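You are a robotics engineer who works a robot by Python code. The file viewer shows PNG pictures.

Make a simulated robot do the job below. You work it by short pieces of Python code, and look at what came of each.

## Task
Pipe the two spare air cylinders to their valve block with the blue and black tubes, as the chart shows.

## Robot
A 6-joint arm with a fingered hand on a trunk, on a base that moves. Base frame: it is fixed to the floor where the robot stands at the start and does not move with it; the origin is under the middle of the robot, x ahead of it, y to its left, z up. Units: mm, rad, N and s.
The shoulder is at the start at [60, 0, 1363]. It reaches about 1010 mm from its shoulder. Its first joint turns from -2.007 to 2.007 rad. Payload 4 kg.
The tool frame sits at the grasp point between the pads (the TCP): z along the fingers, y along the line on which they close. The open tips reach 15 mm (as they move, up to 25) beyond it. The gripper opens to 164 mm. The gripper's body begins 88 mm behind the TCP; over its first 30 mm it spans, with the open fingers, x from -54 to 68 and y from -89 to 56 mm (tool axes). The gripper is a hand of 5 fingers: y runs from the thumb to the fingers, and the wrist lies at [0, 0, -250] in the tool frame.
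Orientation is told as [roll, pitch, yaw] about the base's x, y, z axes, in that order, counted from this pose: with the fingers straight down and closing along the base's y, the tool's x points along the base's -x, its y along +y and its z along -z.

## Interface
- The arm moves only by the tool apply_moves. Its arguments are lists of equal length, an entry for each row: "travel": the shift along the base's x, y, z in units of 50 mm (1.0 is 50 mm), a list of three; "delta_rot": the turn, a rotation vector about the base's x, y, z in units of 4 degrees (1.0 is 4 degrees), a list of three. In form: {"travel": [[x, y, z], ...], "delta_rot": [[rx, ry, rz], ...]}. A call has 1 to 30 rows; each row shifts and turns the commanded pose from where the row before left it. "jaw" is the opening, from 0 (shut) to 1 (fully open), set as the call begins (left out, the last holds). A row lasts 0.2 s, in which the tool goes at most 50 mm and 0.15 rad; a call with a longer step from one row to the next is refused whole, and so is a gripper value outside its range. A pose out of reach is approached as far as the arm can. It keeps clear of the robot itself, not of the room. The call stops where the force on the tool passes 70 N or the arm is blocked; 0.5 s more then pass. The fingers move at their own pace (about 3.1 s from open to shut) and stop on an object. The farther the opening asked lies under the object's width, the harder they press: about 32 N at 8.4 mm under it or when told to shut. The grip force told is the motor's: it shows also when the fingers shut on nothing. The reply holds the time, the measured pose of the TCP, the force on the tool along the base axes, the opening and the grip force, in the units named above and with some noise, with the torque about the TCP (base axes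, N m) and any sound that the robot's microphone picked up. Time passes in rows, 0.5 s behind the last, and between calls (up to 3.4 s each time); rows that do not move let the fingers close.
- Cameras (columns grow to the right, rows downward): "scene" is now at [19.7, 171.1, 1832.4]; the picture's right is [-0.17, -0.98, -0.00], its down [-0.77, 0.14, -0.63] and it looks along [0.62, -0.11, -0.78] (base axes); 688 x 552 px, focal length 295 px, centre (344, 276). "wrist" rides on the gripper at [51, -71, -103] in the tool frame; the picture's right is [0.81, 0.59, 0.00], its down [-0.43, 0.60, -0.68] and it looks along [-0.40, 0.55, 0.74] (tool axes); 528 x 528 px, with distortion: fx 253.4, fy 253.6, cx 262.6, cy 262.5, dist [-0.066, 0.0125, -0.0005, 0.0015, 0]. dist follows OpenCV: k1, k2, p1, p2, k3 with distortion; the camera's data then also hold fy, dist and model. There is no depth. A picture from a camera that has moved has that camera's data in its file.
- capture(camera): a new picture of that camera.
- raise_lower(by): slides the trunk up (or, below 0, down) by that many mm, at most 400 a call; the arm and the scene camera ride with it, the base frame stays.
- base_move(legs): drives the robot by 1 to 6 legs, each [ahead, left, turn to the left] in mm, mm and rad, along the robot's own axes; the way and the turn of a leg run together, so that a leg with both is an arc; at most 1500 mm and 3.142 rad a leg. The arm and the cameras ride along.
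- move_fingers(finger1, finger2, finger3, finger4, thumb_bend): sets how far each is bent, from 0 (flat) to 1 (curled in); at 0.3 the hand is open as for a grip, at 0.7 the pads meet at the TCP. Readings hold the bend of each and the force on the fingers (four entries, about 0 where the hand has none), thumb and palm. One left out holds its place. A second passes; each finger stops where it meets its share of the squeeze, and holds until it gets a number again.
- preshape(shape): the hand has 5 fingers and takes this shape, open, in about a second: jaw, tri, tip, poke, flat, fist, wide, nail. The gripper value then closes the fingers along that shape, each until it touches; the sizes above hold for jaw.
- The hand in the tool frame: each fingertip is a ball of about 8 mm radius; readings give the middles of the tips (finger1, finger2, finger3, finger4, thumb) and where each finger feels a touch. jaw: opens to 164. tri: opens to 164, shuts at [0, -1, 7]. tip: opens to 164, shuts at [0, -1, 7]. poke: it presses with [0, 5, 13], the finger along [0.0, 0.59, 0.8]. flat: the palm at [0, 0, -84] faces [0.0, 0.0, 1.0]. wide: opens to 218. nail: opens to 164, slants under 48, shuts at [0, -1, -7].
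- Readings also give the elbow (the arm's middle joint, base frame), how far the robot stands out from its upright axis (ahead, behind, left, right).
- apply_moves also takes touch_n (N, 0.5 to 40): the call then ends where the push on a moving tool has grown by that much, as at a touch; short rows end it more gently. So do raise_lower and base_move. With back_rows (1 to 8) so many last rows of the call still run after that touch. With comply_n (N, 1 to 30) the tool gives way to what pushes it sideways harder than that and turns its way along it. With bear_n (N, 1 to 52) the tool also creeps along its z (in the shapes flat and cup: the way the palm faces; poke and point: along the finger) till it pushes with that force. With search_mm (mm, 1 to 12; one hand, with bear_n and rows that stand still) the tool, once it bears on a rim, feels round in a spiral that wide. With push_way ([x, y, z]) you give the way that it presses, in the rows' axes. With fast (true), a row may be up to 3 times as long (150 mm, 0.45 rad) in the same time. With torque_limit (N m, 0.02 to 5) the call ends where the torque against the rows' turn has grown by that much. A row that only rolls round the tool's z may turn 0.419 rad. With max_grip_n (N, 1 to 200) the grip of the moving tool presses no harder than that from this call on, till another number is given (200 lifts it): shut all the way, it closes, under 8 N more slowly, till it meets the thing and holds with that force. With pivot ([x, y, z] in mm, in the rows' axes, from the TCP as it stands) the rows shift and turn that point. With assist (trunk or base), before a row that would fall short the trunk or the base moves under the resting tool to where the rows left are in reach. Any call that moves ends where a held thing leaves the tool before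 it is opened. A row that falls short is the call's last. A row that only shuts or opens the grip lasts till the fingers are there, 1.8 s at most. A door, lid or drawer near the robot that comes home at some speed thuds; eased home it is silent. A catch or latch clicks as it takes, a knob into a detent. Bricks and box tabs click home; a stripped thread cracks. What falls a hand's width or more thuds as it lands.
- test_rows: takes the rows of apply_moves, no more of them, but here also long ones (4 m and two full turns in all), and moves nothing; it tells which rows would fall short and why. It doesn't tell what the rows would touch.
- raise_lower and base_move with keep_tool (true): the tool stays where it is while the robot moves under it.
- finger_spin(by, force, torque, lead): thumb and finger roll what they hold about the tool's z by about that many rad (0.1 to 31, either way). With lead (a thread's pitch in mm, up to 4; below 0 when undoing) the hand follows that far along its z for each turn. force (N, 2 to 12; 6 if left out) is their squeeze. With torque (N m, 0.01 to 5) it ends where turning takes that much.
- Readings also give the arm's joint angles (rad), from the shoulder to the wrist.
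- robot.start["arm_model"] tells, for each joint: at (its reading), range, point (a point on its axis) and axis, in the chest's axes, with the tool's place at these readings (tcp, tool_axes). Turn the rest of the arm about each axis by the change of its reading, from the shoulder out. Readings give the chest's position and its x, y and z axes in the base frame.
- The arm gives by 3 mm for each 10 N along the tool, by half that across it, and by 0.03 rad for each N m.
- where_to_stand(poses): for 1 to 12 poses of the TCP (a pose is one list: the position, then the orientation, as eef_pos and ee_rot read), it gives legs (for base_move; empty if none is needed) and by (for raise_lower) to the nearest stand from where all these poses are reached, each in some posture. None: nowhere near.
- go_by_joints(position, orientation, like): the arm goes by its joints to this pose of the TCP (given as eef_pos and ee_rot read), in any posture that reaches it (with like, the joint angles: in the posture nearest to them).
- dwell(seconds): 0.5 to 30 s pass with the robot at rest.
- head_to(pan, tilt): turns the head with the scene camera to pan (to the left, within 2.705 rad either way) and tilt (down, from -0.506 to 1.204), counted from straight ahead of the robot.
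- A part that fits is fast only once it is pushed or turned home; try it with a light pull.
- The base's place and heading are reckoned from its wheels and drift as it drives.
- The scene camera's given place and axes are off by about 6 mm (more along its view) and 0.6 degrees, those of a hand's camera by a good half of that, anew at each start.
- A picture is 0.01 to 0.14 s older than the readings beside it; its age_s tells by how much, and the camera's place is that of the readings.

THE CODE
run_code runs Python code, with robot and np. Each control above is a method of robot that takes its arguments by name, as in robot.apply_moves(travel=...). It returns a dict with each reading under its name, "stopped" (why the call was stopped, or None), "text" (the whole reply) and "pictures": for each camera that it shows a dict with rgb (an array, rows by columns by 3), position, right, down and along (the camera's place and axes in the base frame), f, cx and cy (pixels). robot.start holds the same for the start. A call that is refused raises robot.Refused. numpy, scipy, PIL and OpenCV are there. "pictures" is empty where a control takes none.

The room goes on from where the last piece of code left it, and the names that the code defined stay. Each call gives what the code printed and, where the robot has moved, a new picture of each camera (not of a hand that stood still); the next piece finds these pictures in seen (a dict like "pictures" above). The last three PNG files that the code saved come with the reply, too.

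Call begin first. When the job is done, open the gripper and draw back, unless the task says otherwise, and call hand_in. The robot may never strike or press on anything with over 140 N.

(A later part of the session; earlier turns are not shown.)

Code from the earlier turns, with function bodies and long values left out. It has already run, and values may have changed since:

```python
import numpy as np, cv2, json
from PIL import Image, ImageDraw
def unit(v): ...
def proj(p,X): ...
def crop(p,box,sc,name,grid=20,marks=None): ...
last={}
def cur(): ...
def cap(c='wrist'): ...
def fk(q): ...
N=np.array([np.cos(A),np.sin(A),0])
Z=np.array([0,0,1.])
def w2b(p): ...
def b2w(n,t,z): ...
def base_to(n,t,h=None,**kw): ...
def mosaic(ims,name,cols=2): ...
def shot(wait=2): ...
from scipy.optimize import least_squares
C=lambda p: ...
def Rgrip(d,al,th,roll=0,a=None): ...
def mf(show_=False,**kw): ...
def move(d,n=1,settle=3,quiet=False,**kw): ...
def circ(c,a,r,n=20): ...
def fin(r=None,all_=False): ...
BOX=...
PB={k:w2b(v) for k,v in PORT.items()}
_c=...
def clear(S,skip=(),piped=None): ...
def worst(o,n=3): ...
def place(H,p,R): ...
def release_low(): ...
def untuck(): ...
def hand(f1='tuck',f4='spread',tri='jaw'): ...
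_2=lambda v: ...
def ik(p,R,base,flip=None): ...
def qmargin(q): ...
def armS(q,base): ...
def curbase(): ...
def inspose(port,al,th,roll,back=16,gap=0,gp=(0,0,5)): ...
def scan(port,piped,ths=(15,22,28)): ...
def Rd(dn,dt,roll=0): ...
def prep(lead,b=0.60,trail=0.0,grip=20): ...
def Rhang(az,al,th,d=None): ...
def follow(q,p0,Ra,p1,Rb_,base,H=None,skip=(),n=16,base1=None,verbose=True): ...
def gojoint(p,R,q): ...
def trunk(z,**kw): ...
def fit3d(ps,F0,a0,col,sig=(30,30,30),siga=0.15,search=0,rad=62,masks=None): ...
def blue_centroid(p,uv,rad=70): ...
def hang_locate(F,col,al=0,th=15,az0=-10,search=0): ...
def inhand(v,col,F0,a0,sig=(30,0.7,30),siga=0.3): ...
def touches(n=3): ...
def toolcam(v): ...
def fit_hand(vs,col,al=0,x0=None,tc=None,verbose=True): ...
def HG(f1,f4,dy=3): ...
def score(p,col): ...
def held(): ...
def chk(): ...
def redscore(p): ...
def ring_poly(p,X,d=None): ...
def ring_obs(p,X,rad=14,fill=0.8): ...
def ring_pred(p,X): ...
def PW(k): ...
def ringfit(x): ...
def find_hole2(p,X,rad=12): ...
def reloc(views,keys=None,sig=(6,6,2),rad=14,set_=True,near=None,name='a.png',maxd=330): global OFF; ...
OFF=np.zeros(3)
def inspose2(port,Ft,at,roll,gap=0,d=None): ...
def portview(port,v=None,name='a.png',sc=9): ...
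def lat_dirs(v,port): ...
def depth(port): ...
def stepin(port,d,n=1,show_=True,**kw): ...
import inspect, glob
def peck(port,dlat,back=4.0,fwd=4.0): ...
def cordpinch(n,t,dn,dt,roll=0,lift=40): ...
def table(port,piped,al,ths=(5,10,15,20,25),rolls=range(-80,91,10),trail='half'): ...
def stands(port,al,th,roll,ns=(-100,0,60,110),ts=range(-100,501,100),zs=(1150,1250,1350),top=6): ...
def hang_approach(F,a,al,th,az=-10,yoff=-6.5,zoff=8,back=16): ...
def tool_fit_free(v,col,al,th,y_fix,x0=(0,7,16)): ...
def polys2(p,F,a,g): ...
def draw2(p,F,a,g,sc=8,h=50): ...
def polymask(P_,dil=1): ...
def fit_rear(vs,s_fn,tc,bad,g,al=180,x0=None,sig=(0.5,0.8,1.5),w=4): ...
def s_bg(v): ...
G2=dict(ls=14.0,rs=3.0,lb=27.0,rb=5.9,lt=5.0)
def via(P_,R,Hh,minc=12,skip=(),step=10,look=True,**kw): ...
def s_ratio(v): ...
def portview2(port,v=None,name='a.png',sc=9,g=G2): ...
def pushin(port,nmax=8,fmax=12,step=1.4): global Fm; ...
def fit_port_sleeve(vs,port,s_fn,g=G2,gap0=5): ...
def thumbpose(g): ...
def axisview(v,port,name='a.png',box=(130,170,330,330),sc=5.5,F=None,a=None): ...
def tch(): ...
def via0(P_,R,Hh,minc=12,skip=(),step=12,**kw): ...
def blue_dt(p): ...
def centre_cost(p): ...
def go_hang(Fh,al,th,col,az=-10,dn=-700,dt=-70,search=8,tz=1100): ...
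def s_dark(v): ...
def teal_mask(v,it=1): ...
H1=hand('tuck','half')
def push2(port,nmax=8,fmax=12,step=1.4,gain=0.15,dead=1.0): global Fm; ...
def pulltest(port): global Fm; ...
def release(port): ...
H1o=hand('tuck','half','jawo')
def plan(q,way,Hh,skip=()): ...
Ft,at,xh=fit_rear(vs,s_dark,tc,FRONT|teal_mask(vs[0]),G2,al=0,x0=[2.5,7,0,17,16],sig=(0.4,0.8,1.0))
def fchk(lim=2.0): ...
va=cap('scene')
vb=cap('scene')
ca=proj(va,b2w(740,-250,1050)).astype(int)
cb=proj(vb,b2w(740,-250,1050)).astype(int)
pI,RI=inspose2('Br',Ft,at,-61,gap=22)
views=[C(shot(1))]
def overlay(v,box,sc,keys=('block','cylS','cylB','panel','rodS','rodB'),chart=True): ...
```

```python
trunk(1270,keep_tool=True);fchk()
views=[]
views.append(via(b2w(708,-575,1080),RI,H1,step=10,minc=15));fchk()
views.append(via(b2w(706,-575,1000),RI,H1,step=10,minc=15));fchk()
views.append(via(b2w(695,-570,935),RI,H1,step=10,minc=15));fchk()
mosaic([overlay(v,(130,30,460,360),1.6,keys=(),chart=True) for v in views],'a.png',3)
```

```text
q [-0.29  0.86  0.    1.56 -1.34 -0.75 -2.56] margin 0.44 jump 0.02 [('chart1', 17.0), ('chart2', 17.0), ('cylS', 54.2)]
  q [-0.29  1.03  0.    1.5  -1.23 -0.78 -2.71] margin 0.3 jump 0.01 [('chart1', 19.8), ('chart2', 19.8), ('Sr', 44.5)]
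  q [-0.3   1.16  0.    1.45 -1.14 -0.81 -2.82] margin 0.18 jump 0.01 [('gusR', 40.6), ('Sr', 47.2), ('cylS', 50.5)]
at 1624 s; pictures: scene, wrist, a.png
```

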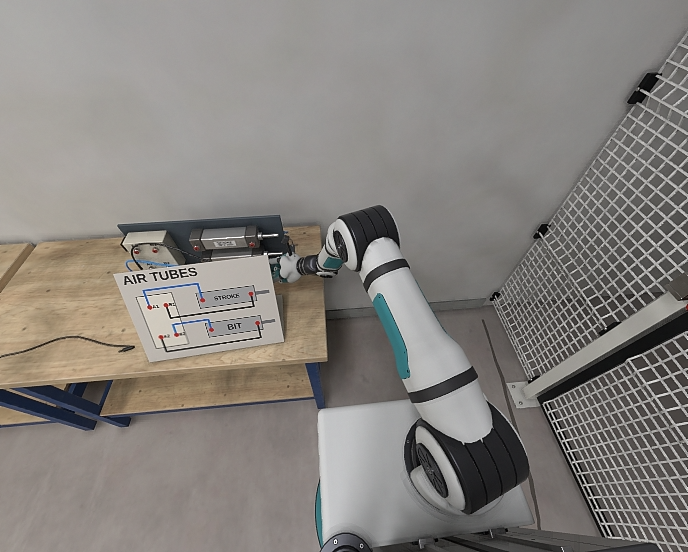

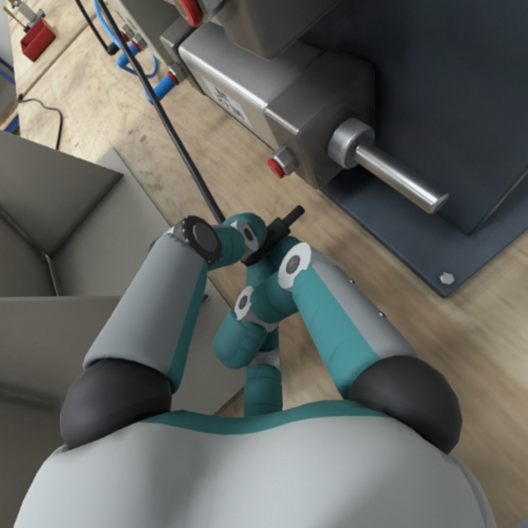

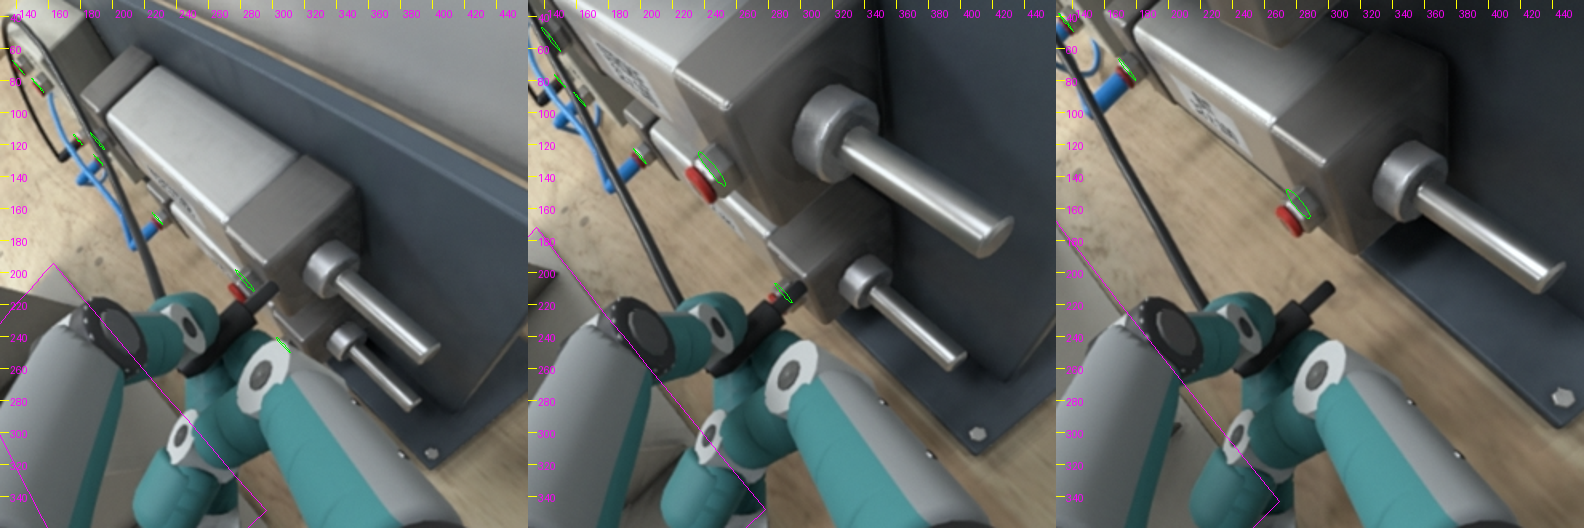

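```python
def ring_poly(p,X,d=None):
    d=N if d is None else d
    return cv2.convexHull(proj(p,np.vstack([circ(X+d*dd,d,r_,24) for r_,dd in ((6.2,0),(7.4,1.2),(7.4,3.4),(6.4,4.6))])).astype(np.float32))[:,0]
def reloc2(views,keys,sig=(8,8,2),rad=22,set_=True,fill=0.72,name='a.png',z0=0.0):
    global OFF
    ob=[]
    for j,p in enumerate(views):
        for k in keys:
            o=ring_obs(p,PW(k),rad,fill)
            if o is not None: ob.append((p,k,o[0],j,o[1],0.3+0.6*253/np.linalg.norm(PW(k)-p['position'])))
    prior=np.r_[OFF[:2],z0]
    def f(x): return np.r_[np.concatenate([(ring_pred(p,b2w(*(PB[k]+x)))-uv)/w for p,k,uv,_,_,w in ob]),(x-prior)/np.array(sig)]
    s=least_squares(f,OFF+0.01,jac=lambda x:np.array([(f(x+e*0.3)-f(x-e*0.3))/0.6 for e in np.eye(3)]).T,loss='soft_l1',f_scale=1.5)
    print('offset',s.x.round(1),'sd',np.sqrt(np.diag(np.linalg.inv(s.jac.T@s.jac))).round(1),[(j,k,round(ar,2),(r_*w).round(1).tolist()) for (p,k,uv,j,ar,w),r_ in zip(ob,s.fun[:-3].reshape(-1,2))])
    if set_: OFF=s.x
    if name:
        ims=[]
        for p,k,uv,_,_,_ in ob:
            b=(int(uv[0])-22,int(uv[1])-22);im=crop(p,(b[0],b[1],b[0]+45,b[1]+45),5,None,0);q=[((u+0.5-b[0])*5,(w+0.5-b[1])*5) for u,w in ring_poly(p,PW(k))];ImageDraw.Draw(im).line(q+[q[0]],fill=(0,255,0));ims.append(im)
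        mosaic(ims,name,6)
OFF=OFF+[-6,0,0]
views.append(via(b2w(675,-548,930),RI,H1,step=8,minc=12));fchk()
reloc2(views,['Br','Sr'])
```

```text
q [-0.35  1.15  0.    1.49 -1.06 -0.8  -2.87] margin 0.13 jump 0.01 [('gusR', 10.6), ('chart1', 45.0), ('cb1', 51.0)]
Traceback (most recent call last):
  File "code174", line 22, in <module>
    views.append(via(b2w(675,-548,930),RI,H1,step=8,minc=12));fchk()
                 ~~~^^^^^^^^^^^^^^^^^^^^^^^^^^^^^^^^^^^^^^^^
  File "code111", line 3, in via
    assert c_>minc and m_>0.03,(c_,m_)
           ^^^^^^^^^^^^^^^^^^^
AssertionError: (np.float64(10.59537079648831), np.float64(0.1287524361469572))
at 1624 s; pictures: none, as the robot has not moved
```

```python
reloc2(views,['Br','Sr'])
_clear0=clear
def clear(S,skip=(),piped=None):
    S=S.copy();S[:,:2]-=OFF[:2];return _clear0(S,skip,piped)
```

```text
Traceback (most recent call last):
  File "code175", line 1, in <module>
    reloc2(views,['Br','Sr'])
    ~~~~~~^^^^^^^^^^^^^^^^^^^
  File "code174", line 13, in reloc2
    s=least_squares(f,OFF+0.01,jac=lambda x:np.array([(f(x+e*0.3)-f(x-e*0.3))/0.6 for e in np.eye(3)]).T,loss='soft_l1',f_scale=1.5)
  File "code174", line 12, in f
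    def f(x): return np.r_[np.concatenate([(ring_pred(p,b2w(*(PB[k]+x)))-uv)/w for p,k,uv,_,_,w in ob]),(x-prior)/np.array(sig)]
                           ~~~~~~~~~~~~~~^^^^^^^^^^^^^^^^^^^^^^^^^^^^^^^^^^^^^^^^^^^^^^^^^^^^^^^^^^^^^^
ValueError: need at least one array to concatenate
at 1624 s; pictures: none, as the robot has not moved
```

```python
print(OFF)
ims=[]
for j,p in enumerate(views):
    for k in ('Br','Sr'):
        print(j,k,proj(p,PW(k)).round(),ring_obs(p,PW(k),22,0.3))
        uv=proj(p,PW(k))
        if 25<uv[0]<500 and 25<uv[1]<500:
            b=(int(uv[0])-22,int(uv[1])-22);im=crop(p,(b[0],b[1],b[0]+45,b[1]+45),6,None,0);q=[((u+0.5-b[0])*6,(w+0.5-b[1])*6) for u,w in ring_poly(p,PW(k))];ImageDraw.Draw(im).line(q+[q[0]],fill=(0,255,0));ims.append(im)
mosaic(ims,'a.png',5)
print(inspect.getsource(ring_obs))
```

```text
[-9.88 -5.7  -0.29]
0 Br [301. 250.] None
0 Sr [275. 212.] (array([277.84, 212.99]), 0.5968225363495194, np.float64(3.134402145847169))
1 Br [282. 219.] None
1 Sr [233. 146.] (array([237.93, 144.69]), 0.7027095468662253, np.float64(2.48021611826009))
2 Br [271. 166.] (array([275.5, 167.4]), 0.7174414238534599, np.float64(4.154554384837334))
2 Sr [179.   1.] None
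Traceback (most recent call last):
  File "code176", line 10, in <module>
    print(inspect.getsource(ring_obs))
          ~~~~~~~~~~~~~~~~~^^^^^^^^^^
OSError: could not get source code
at 1624 s; pictures: a.png
```

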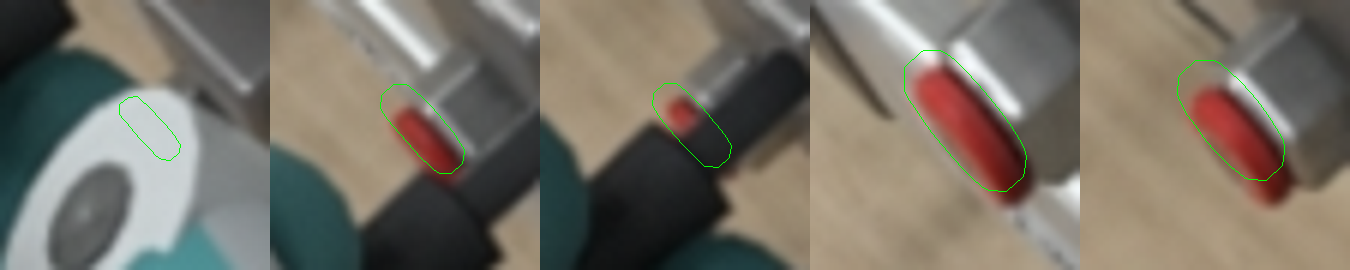

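```python
def ring_poly(p,X,d=None):
    d=N if d is None else d
    return cv2.convexHull(proj(p,np.vstack([circ(X+d*dd,d,r_,24) for r_,dd in ((6.3,0),(7.2,0.9),(7.2,2.7),(6.3,3.6))])).astype(np.float32))[:,0]
_clear0=clear
def clear(S,skip=(),piped=None):
    S=S.copy();S[:,:2]-=OFF[:2];return _clear0(S,skip,piped)
reloc2(views[1:],['Br','Sr'],fill=0.65,name=None)
views.append(via(b2w(675,-548,930),RI,H1,step=8,minc=12));fchk()
reloc2(views[1:],['Br','Sr'],fill=0.65)
```

```text
offset [-10.2  -9.1   0.2] sd [0.7 2.  1.8] [(0, 'Sr', 0.86, [-0.0, 0.9]), (1, 'Br', 0.87, [0.0, -0.9])]
  q [-0.35  1.15  0.    1.49 -1.06 -0.8  -2.87] margin 0.13 jump 0.01 [('gusR', 12.2), ('Br', 39.1), ('cylB', 44.6)]
offset [-10.1  -9.6   0.8] sd [0.7 1.6 1.6] [(0, 'Sr', 0.84, [0.1, 0.5]), (1, 'Br', 0.85, [0.3, -1.2]), (2, 'Br', 0.94, [-0.4, 0.7])]
at 1626 s; pictures: scene, wrist, a.png
```

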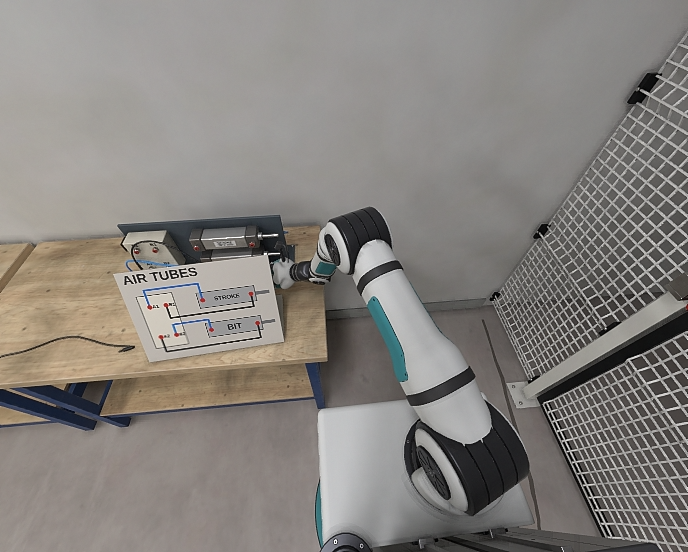

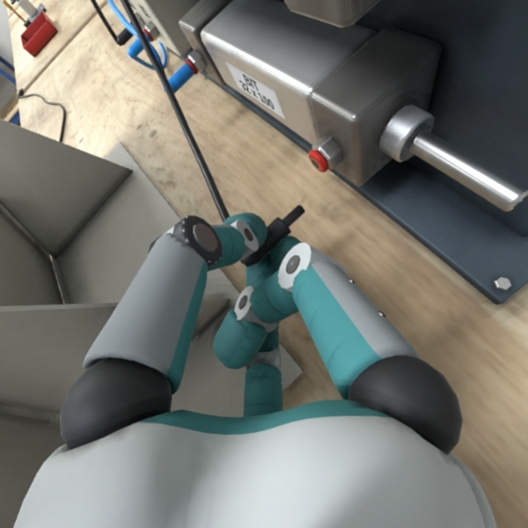

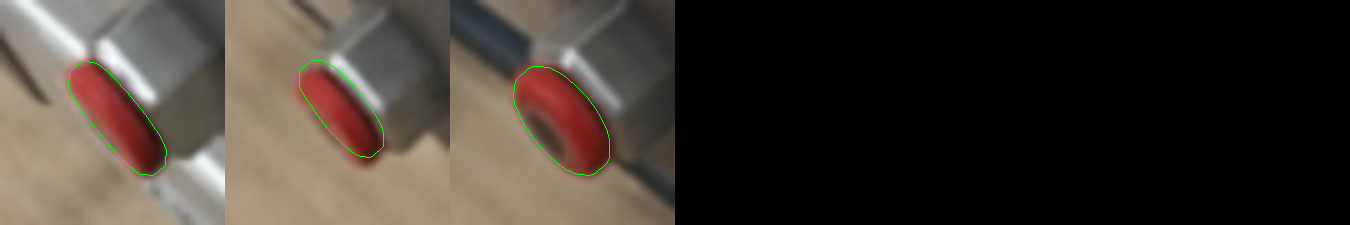

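```python
pI,RI=inspose2('Br',Ft,at,-61,gap=22)
v=via(pI,RI,H1,step=6,minc=8,skip=('Br',));views.append(v)
reloc2(views[1:],['Br','Sr'],fill=0.65,name=None)
los,perp=lat_dirs(v,'Br');print(depth('Br'),w2b(los),w2b(perp));portview2('Br',v);fin()
```

```text
q [-0.37  1.19  0.    1.4  -1.09 -0.77 -2.81] margin 0.13 jump 0.01 [('gusR', 12.5), ('cylB', 37.3), ('chart1', 48.9)]
offset [-10.5 -10.9   1.7] sd [0.6 1.4 1.6] [(0, 'Sr', 0.83, [0.0, 0.8]), (1, 'Br', 0.84, [0.6, -0.7]), (2, 'Br', 0.92, [0.2, 1.2]), (3, 'Br', 0.87, [-0.8, -1.2])]
[-7.89  0.12 -1.31] [-0.    0.52 -0.85] [-0.    0.85  0.52]
t 1628.1 bend [1.0, 0.67, 0.66, 0.45, 0.69] ff [0.0, 6.3, 8.2, 0.0, 14.0, 0.1] tips [[7.7, 11.2, 7.8], [-7.7, 12.3, 8.4], [-0.4, -10.3, 6.9]] ['touch: [-, [5.2, 6.8, 9.5], [-7.6, 6.8, 6.6], -, [-0.7, -5.2, 8.0]]'] F [-0.2 -0.  -0.4]
at 1628 s; pictures: scene, wrist, a.png
```

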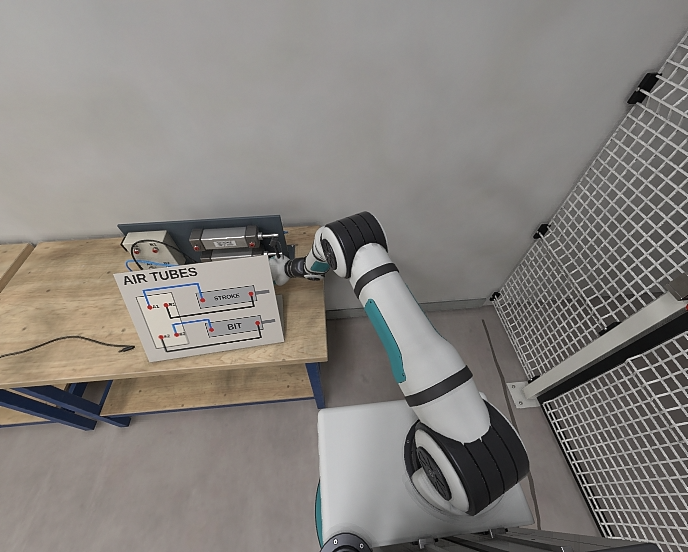

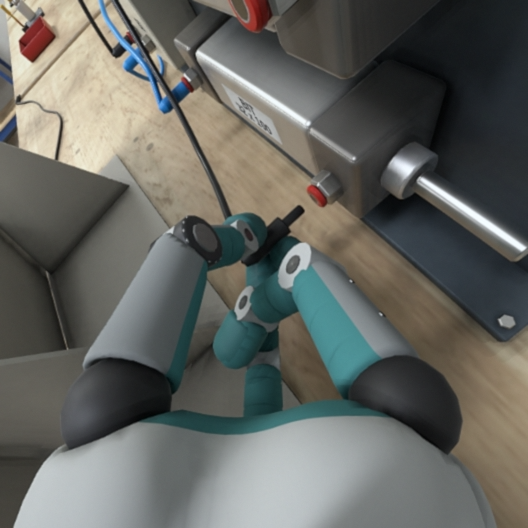

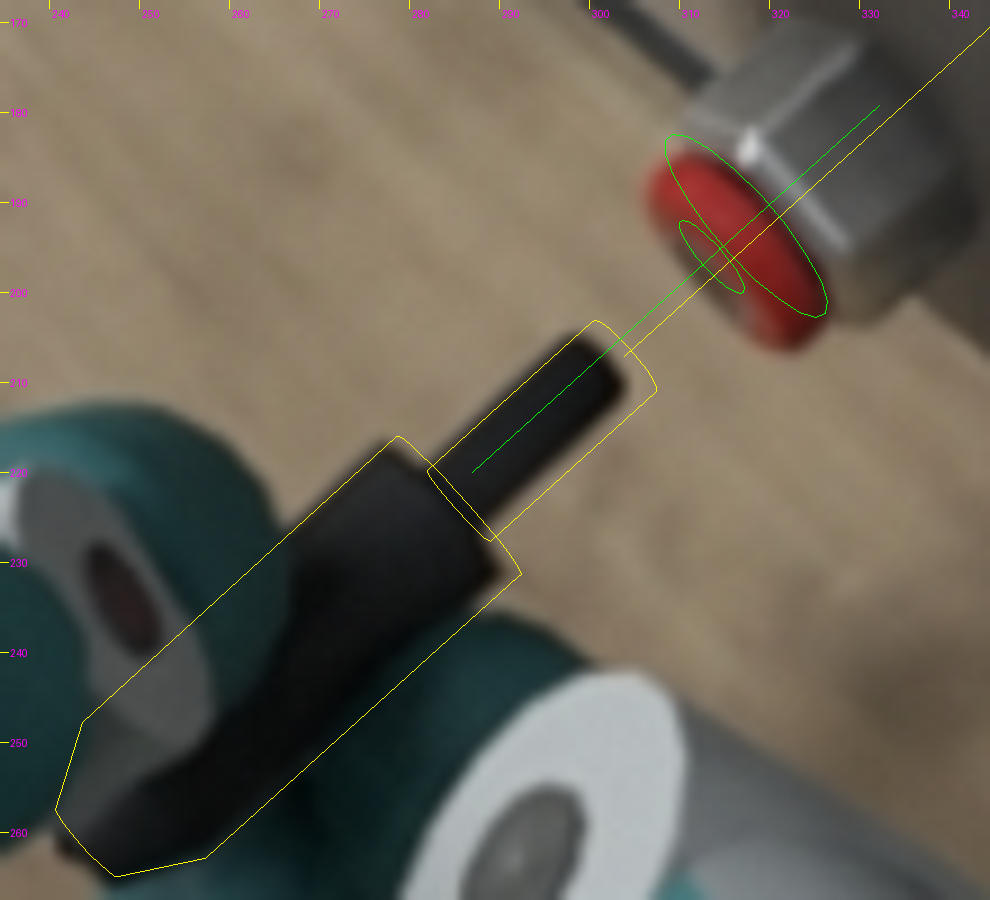

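```python
Fm,snd,r=stepin('Br',N*4-perp*1.0+los*2.0,n=2)
for i in range(7):
    Fm,snd,r=stepin('Br',N*1.2)
    if abs(Fm[0])>2.8 or snd: break
v,im=portview2('Br')
```

```text
tip [-4.4  1.  -2.5] F [-0.   0.  -0.7] lat(los,perp) [ 0.6 -0.4] ff [6.3, 8.3, 14.0]  
tip [-2.1  1.3 -2.3] F [ 0.2 -0.  -0.3] lat(los,perp) [ 0.2 -0.2] ff [6.2, 8.3, 14.1]  
tip [-1.4  1.  -3.1] F [-0.2  0.1 -0.4] lat(los,perp) [ 0.4 -0.2] ff [6.3, 8.3, 14.0]  
tip [ 0.5  0.7 -2.3] F [-0.1 -0.1 -0.4] lat(los,perp) [ 0.2 -0.3] ff [6.4, 8.2, 14.1]  
tip [ 0.8  0.7 -2.6] F [-2.1 -0.4  0.5] lat(los,perp) [-0.6 -0.1] ff [6.4, 8.3, 14.7]  
tip [ 0.6  1.7 -3.2] F [-5.2 -0.3  0.9] lat(los,perp) [-0.9  0.2] ff [6.9, 8.2, 15.1]
at 1635 s; pictures: scene, wrist, a.png
```

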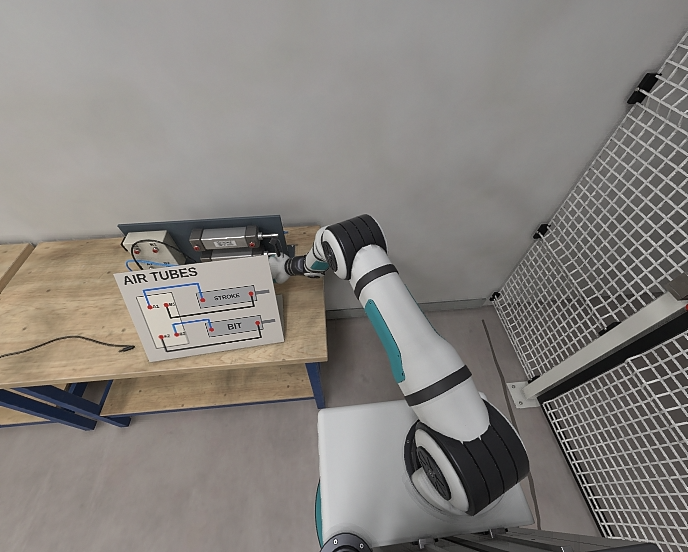

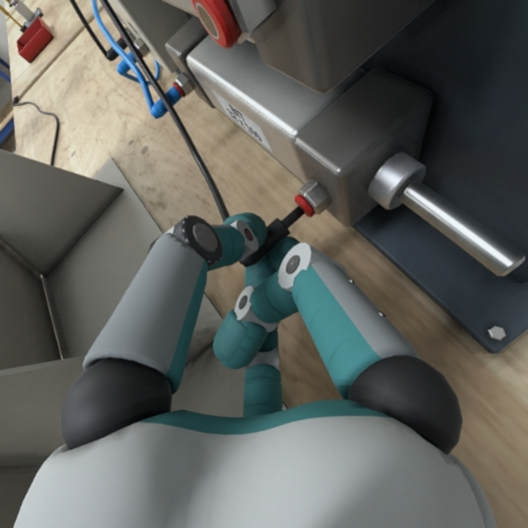

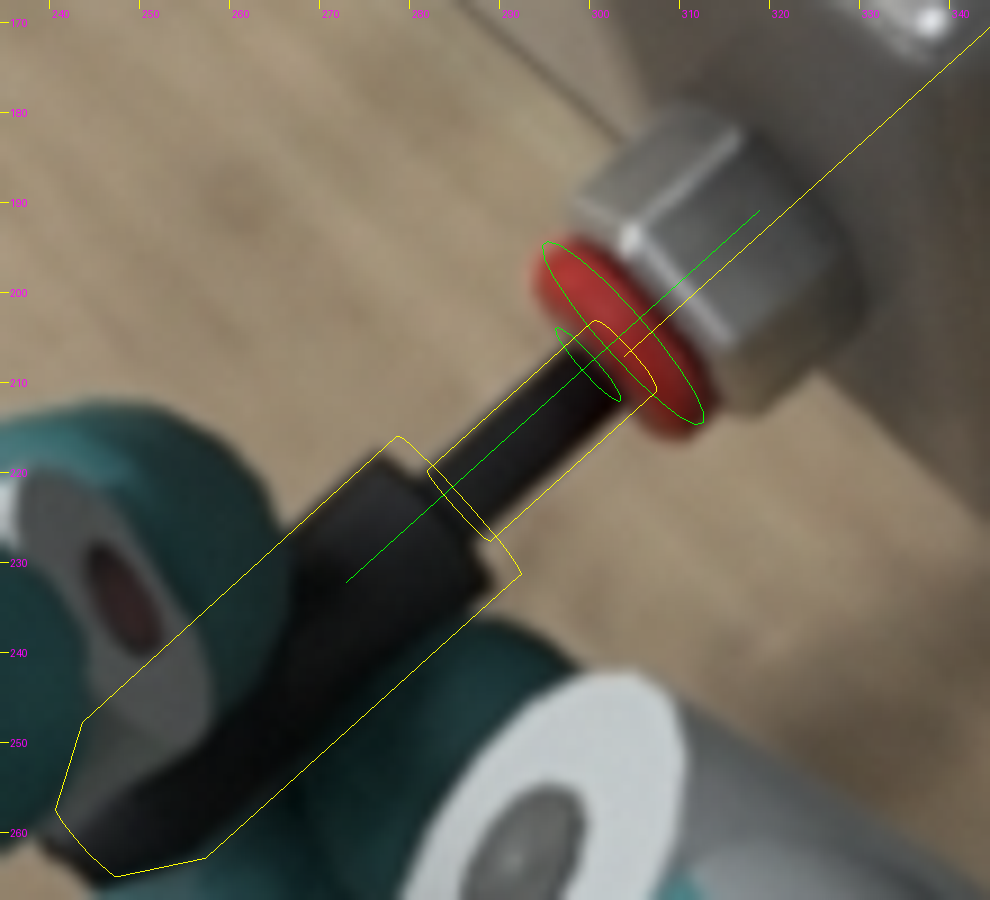

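```python
def pecks(port,offs,back=4.0,first_fwd=3.6):
    global Fm,snd
    off=np.zeros(3)
    for k,(ol,op) in enumerate(offs):
        o=los*ol+perp*op
        Fm,snd=peck(port,o-off,back=back,fwd=back if k else first_fwd);off=o
        print('  offset',ol,op)
        if abs(Fm[0])<2.2 or snd: break
pecks('Br',[(-2,0),(2,0),(-4,0),(4,0)],first_fwd=3.8)
v,im=portview2('Br')
```

```text
tip [ 2.6  0.  -2. ] e(los,perp) [ 1.7 -1. ] F [-1.2 -0.7  0.7] lat [-1.  -0.2] ff [6.9, 8.3, 15.1]  
  offset -2 0
at 1638 s; pictures: scene, wrist, a.png
```

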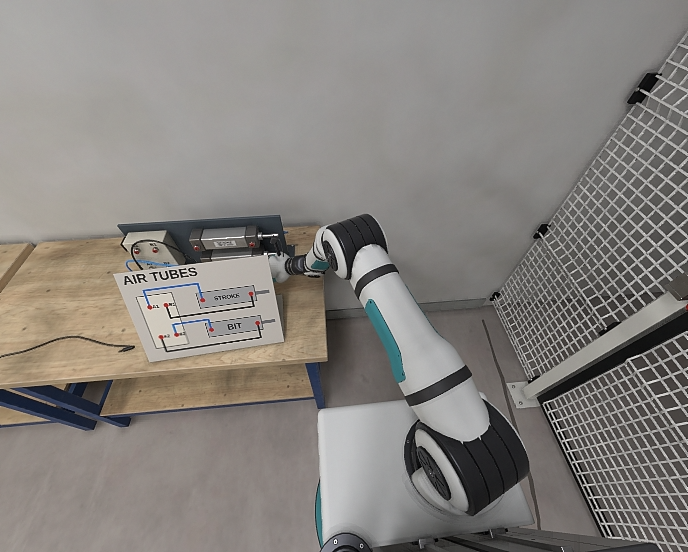

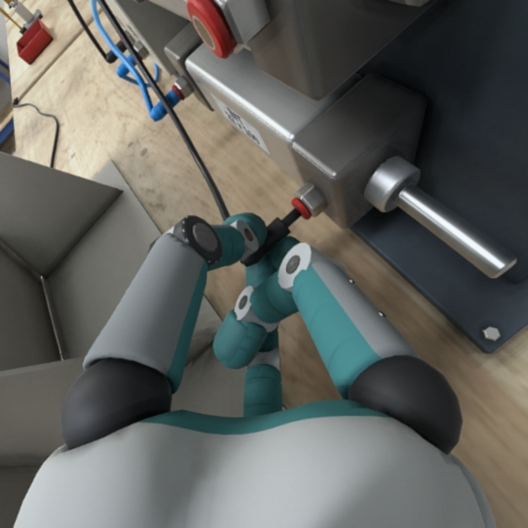

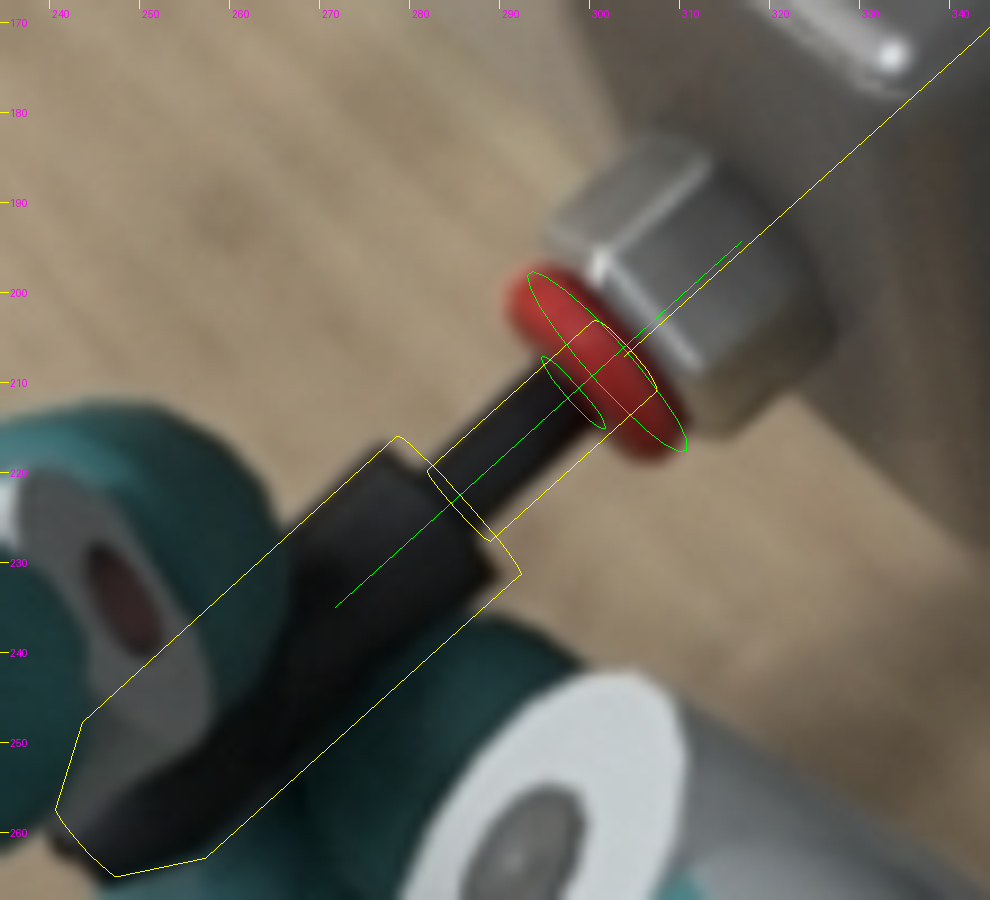

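```python
Fm,snd,r=stepin('Br',-los*0.8)
snd=push2('Br',10,12,gain=0.25,dead=0.7)
v,im=portview2('Br');fin()
```

```text
tip [ 2.6 -0.1 -1.5] F [-0.5 -0.2  0.3] lat(los,perp) [-0.4 -0. ] ff [7.3, 8.1, 14.6]  
tip [ 3.7 -0.3  0.2] F [-2.6 -0.3  0.4] lat(los,perp) [-0.5 -0.1] ff [7.0, 8.3, 15.0]  
tip [ 2.8  0.5 -1.8] F [-4.4 -0.7  0.8] lat(los,perp) [-1.  -0.2] ff [7.5, 8.4, 15.2]  
tip [ 3.1  0.1 -1.3] F [-4.4 -0.5  0.7] lat(los,perp) [-0.8 -0.1] ff [7.4, 8.3, 15.0]  
tip [ 5.4  0.  -0.7] F [-6.  -0.5  1. ] lat(los,perp) [-1.1  0.1] ff [7.0, 8.4, 15.3]  
tip [ 7.8 -0.7 -0.4] F [-5.7  0.1  0.7] lat(los,perp) [-0.6  0.5] ff [6.4, 8.5, 15.2]  
tip [ 8.4 -0.2 -0.8] F [-6.3 -0.7  0.4] lat(los,perp) [-0.7 -0.4] ff [7.3, 8.3, 14.9]  
tip [ 8.9 -0.2 -0.9] F [-8.8 -0.   0.9] lat(los,perp) [-0.8  0.4] ff [7.2, 8.3, 15.4]  
tip [ 9.1  0.5 -0.4] F [-9.3  0.   1.6] lat(los,perp) [-1.3  0.8] ff [7.0, 8.2, 15.9]  
tip [10.7  0.7 -1.6] F [-11.   -0.8   1.8] lat(los,perp) [-2.   0.3] ff [7.7, 8.3, 16.2]  
tip [11.1 -0.2 -1.4] F [-12.2  -0.1   2.4] lat(los,perp) [-2.1  1.2] ff [7.3, 8.3, 16.6]  
t 1651.1 bend [1.0, 0.68, 0.66, 0.45, 0.69] ff [0.0, 7.1, 8.2, 0.0, 16.6, 0.0] tips [[4.7, 10.9, 7.3], [-9.5, 11.5, 8.2], [-0.4, -10.3, 6.9]] ['touch: [-, [3.9, 6.0, 9.6], [-9.6, 6.3, 6.6], -, [-0.1, -5.1, 7.8]]'] F [-12.5   0.1   2.4]
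at 1651 s; pictures: scene, wrist, a.png
```

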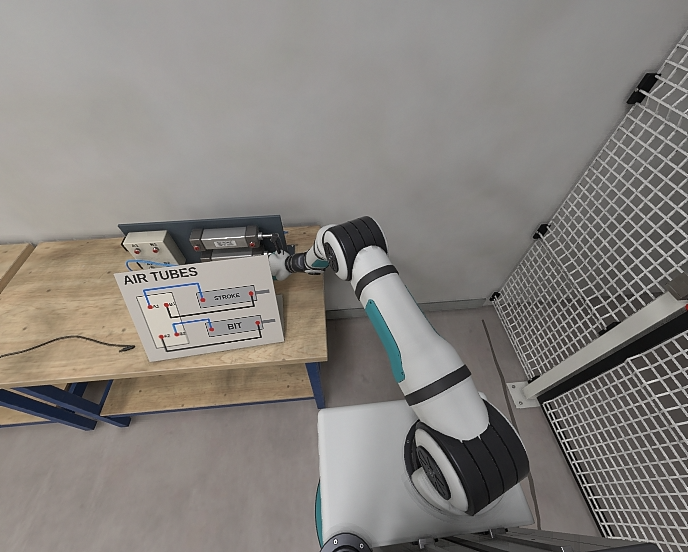

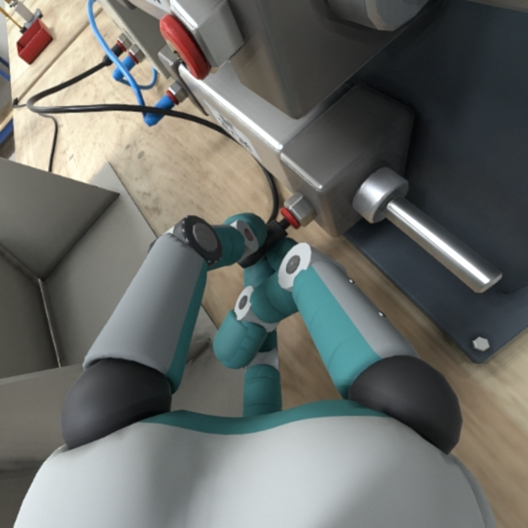

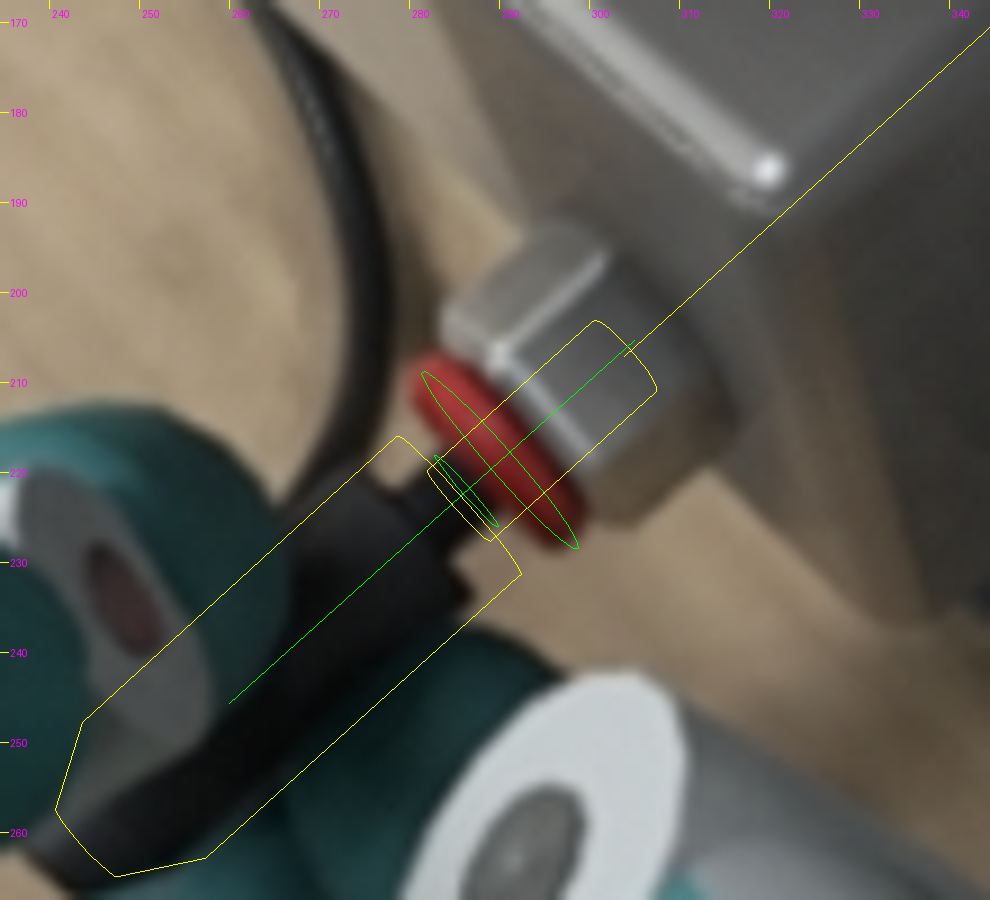

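```python
Fm,snd,r=stepin('Br',Z*0.9)
if not snd: snd=push2('Br',7,18.5,step=1.2,gain=0.35,dead=0.5)
v,im=portview2('Br');fin()
```

```text
tip [11.5 -0.4 -1. ] F [-11.7   0.6   1.2] lat(los,perp) [-0.7  1.2] ff [6.7, 8.3, 15.5]  
tip [12.6  0.4 -1.7] F [-12.6  -0.9   0.8] lat(los,perp) [-1.2 -0.4] ff [6.8, 8.3, 15.0]  
tip [13.6 -0.3 -1.3] F [-12.7  -1.5   0.8] lat(los,perp) [-1.5 -0.9] ff [6.9, 8.1, 14.3]  
tip [14.4  0.6 -0.6] F [-13.6  -1.5   0.6] lat(los,perp) [-1.3 -1. ] ff [7.2, 8.1, 14.1]  
tip [15.6 -0.4  0.7] F [-13.1  -1.    0.6] lat(los,perp) [-1.  -0.5] ff [7.1, 8.0, 13.9]  
tip [20.4 -5.1  0.3] F [-9.5 -2.9  0. ] lat(los,perp) [-1.5 -2.4] ff [4.7, 4.2, 4.2]  
t 1658.9 bend [1.0, 0.69, 0.67, 0.45, 0.7] ff [0.0, 6.1, 4.5, 0.0, 2.9, 0.0] tips [[5.7, 8.3, 6.9], [-6.2, 10.3, 8.2], [0.5, -7.8, 6.6]] ['touch: [-, [7.5, 7.7, 12.3], [-3.8, 7.4, 8.7], -, [-2.1, -4.0, 12.0]]'] F [-6.2 -6.  -0.9] stopped in row 2: the held thing left the tool; the commanded pose is now the measured one
at 1659 s; pictures: scene, wrist, a.png
```

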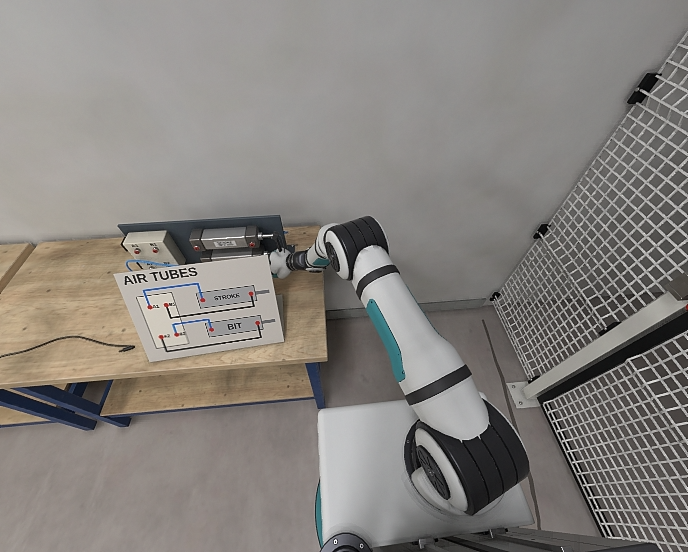

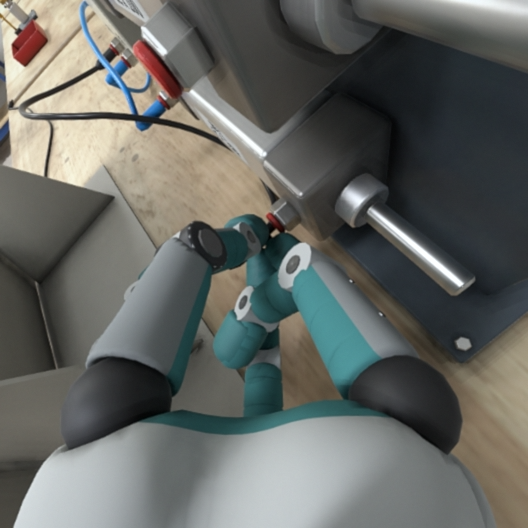

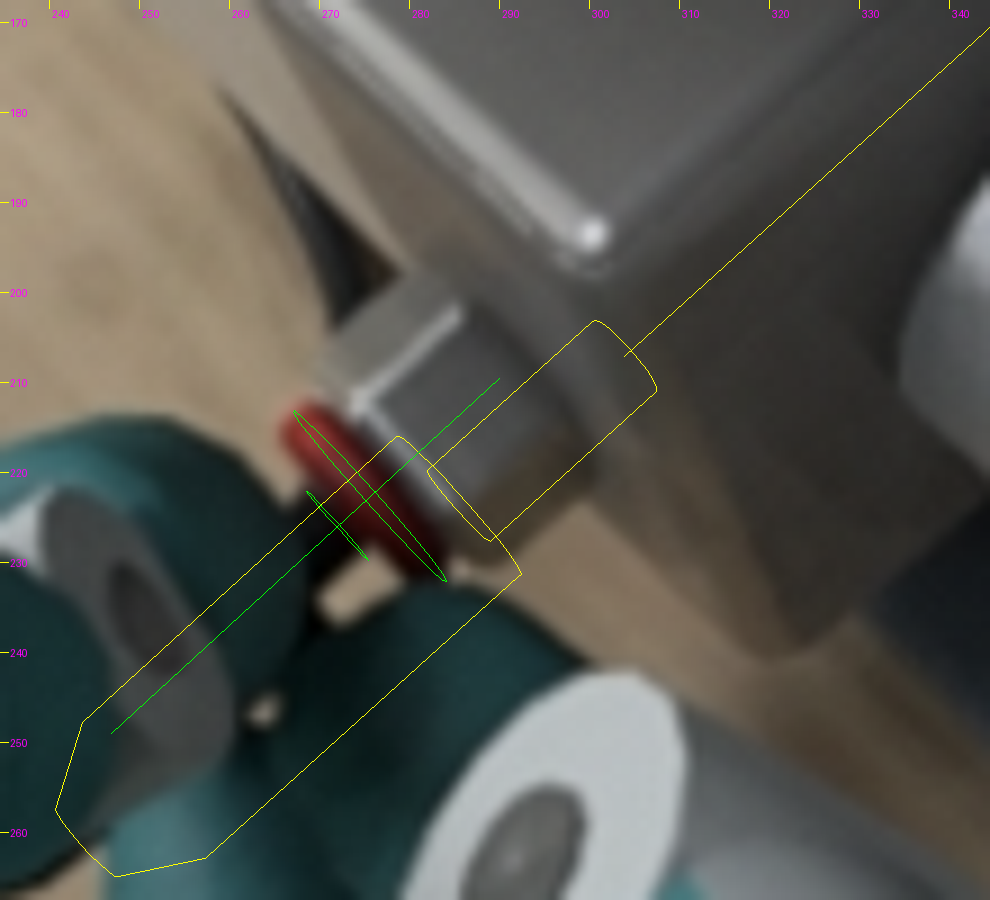

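```python
mf(finger2=0.6,finger3=0.6,thumb_bend=0.58);mf(finger2=0.6,finger3=0.6,thumb_bend=0.58);fin()
p,R=cur()
move(-N*14-R[:,2]*12,4,touch_n=4);va=C(shot(2))
move(-N*6-R[:,2]*6-R[:,1]*6,3,quiet=True);vb=C(shot(2))
def s_dark2(v):
    im=v['rgb'].astype(float);return np.clip((110-im.max(2))/50,0,1)*np.clip((16-abs(im[...,1]-im[...,0]))/8,0,1)
Fs,as_=fit_port_sleeve([va,vb],'Br',s_dark2)
mosaic([draw2(x,Fs,as_,G2,7,55) for x in (va,vb)],'a.png',2)
```

```text
t 1661.1 bend [1.0, 0.6, 0.6, 0.45, 0.57] ff [0.0, 0.1, 0.1, 0.1, 0.0, 0.1] tips [[17.1, 23.1, 6.7], [-16.7, 22.6, 7.3], [0.3, -35.4, 6.9]] [] F [-0.2  0.1 -0.4] 
pos(b) [ 700.6 -543.8  938. ] F(b) [-0.2  0.2  0.1] T [ 0.02  0.02 -0.05] stop None q [-0.34  1.18  0.    1.4  -1.14 -0.77 -2.77]
gap,dt,dz,tilt [ 3.67  0.87  0.63  0.02 -0.05]
at 1665 s; pictures: scene, wrist, a.png
```

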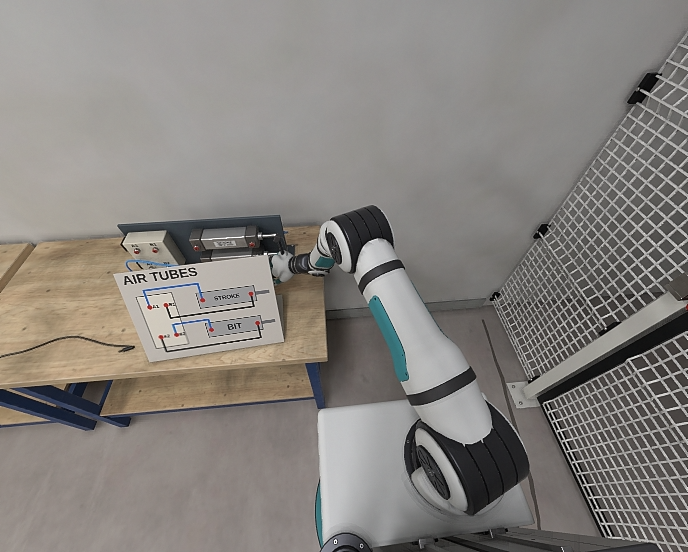

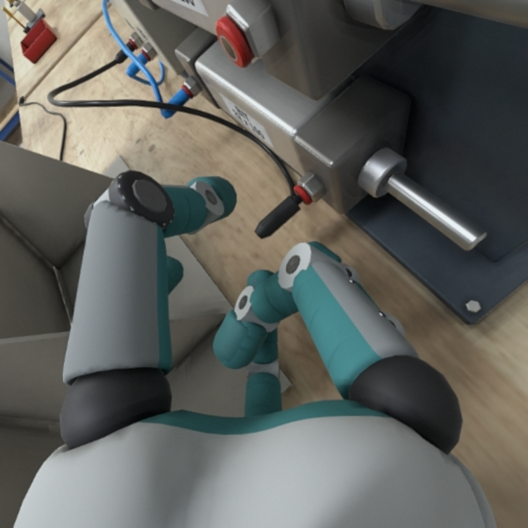

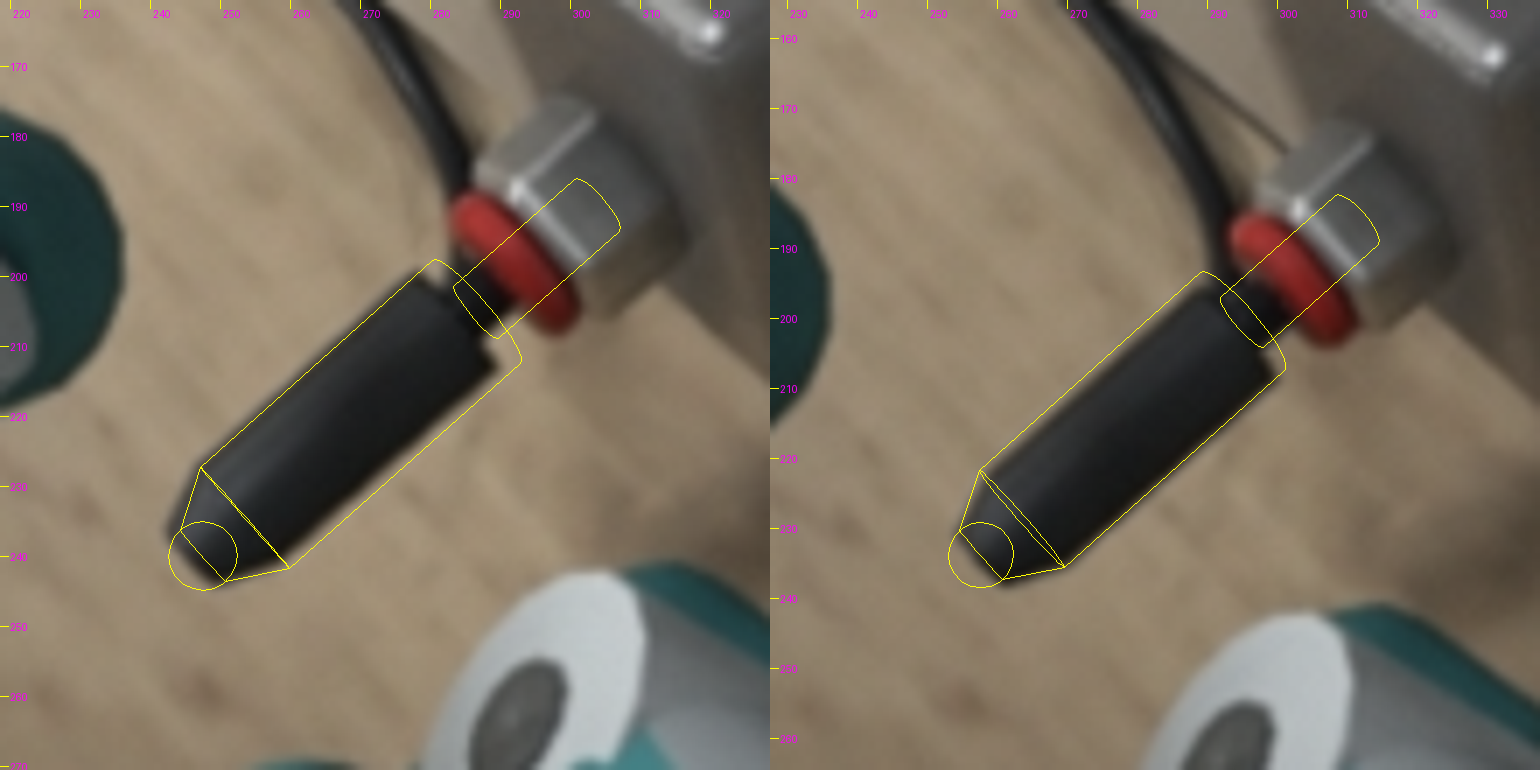

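```python
tp=np.array([0,-12.3,7.5])
def thumbplan(port,Fs,as_,al,th,roll,g,dl=3):
    R=Rgrip(N,al,th,roll);rear=Fs-as_*32.5
    cam=R@np.array([51,-71,-103.]);l=unit(-cam+(cam@N)*N)
    return rear-N*(8.5+g)+l*dl-R@tp,R
for th in (8,12,16):
    for roll in (-55,-62,-70):
        o={}
        for g in (6,-7):
            p_,R_=thumbplan('Br',Fs,as_,0,th,roll,g);q_=min(ik(p_,R_,curbase()),key=lambda x:abs(x-np.array(last['joint angles'])).max())
            for k,x in clear(np.vstack([place(H1o,p_,R_),armS(q_,curbase())]),skip=('Br',)).items(): o[k]=min(o.get(k,1e9),x)
        print(th,roll,round(qmargin(q_),2),worst(o,4))
```

```text
8 -55 0.59 [('gusR', 16.5), ('rodS', 21.2), ('nutS', 26.4), ('cylS', 26.8)]
8 -62 0.49 [('gusR', 16.7), ('rodS', 18.4), ('cylB', 27.5), ('nutS', 35.6)]
8 -70 0.38 [('gusR', 16.9), ('rodS', 17.4), ('cylB', 26.9), ('cb2', 34.9)]
12 -55 0.58 [('gusR', 14.2), ('cylB', 28.8), ('rodS', 29.4), ('cylS', 32.0)]
12 -62 0.5 [('gusR', 14.4), ('rodS', 26.9), ('cylB', 28.4), ('table', 38.7)]
12 -70 0.42 [('gusR', 14.6), ('rodS', 25.9), ('cylB', 28.0), ('cb2', 33.3)]
16 -55 0.45 [('gusR', 12.6), ('cylB', 29.2), ('cylS', 37.8), ('rodS', 37.8)]
16 -62 0.38 [('gusR', 12.7), ('cylB', 29.1), ('rodS', 35.4), ('table', 38.3)]
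16 -70 0.34 [('gusR', 12.8), ('cylB', 29.0), ('cb2', 31.8), ('cb1', 33.8)]
at 1665 s; pictures: none, as the robot has not moved
```

```python
pt,Rt=thumbplan('Br',Fs,as_,0,10,-61,6)
p,R=cur()
via0(pt-Rt[:,2]*28,Rt,H1o,minc=10,skip=('Br',),step=6,ang=0.05,touch_n=4)
mf(thumb_bend=0.68);mf(thumb_bend=0.68);fin()
via0(pt,Rt,H1o,minc=10,skip=('Br',),step=5,touch_n=3)
vc=C(shot(2));axisview(vc,'Br',F=Fs,a=as_,box=(190,130,370,290),sc=6)
```

```text
q [-0.28  1.21  0.    1.31 -1.5  -0.9  -2.52] margin 0.22 jump 0.03 [('gusR', 24.6), ('cylB', 31.4), ('nutB', 43.9)]
t 1669.6 bend [1.0, 0.6, 0.6, 0.45, 0.68] ff [0.1, 0.0, 0.0, 0.1, 0.0, 0.0] tips [[17.1, 23.1, 6.7], [-16.7, 22.6, 7.3], [-0.2, -11.3, 5.8]] [] F [ 0.   0.2 -0.1] 
  q [-0.31  1.27  0.    1.23 -1.49 -0.88 -2.49] margin 0.48 jump 0.01 [('gusR', 15.5), ('rodS', 35.6), ('table', 39.2)]
at 1672 s; pictures: scene, wrist, a.png
```

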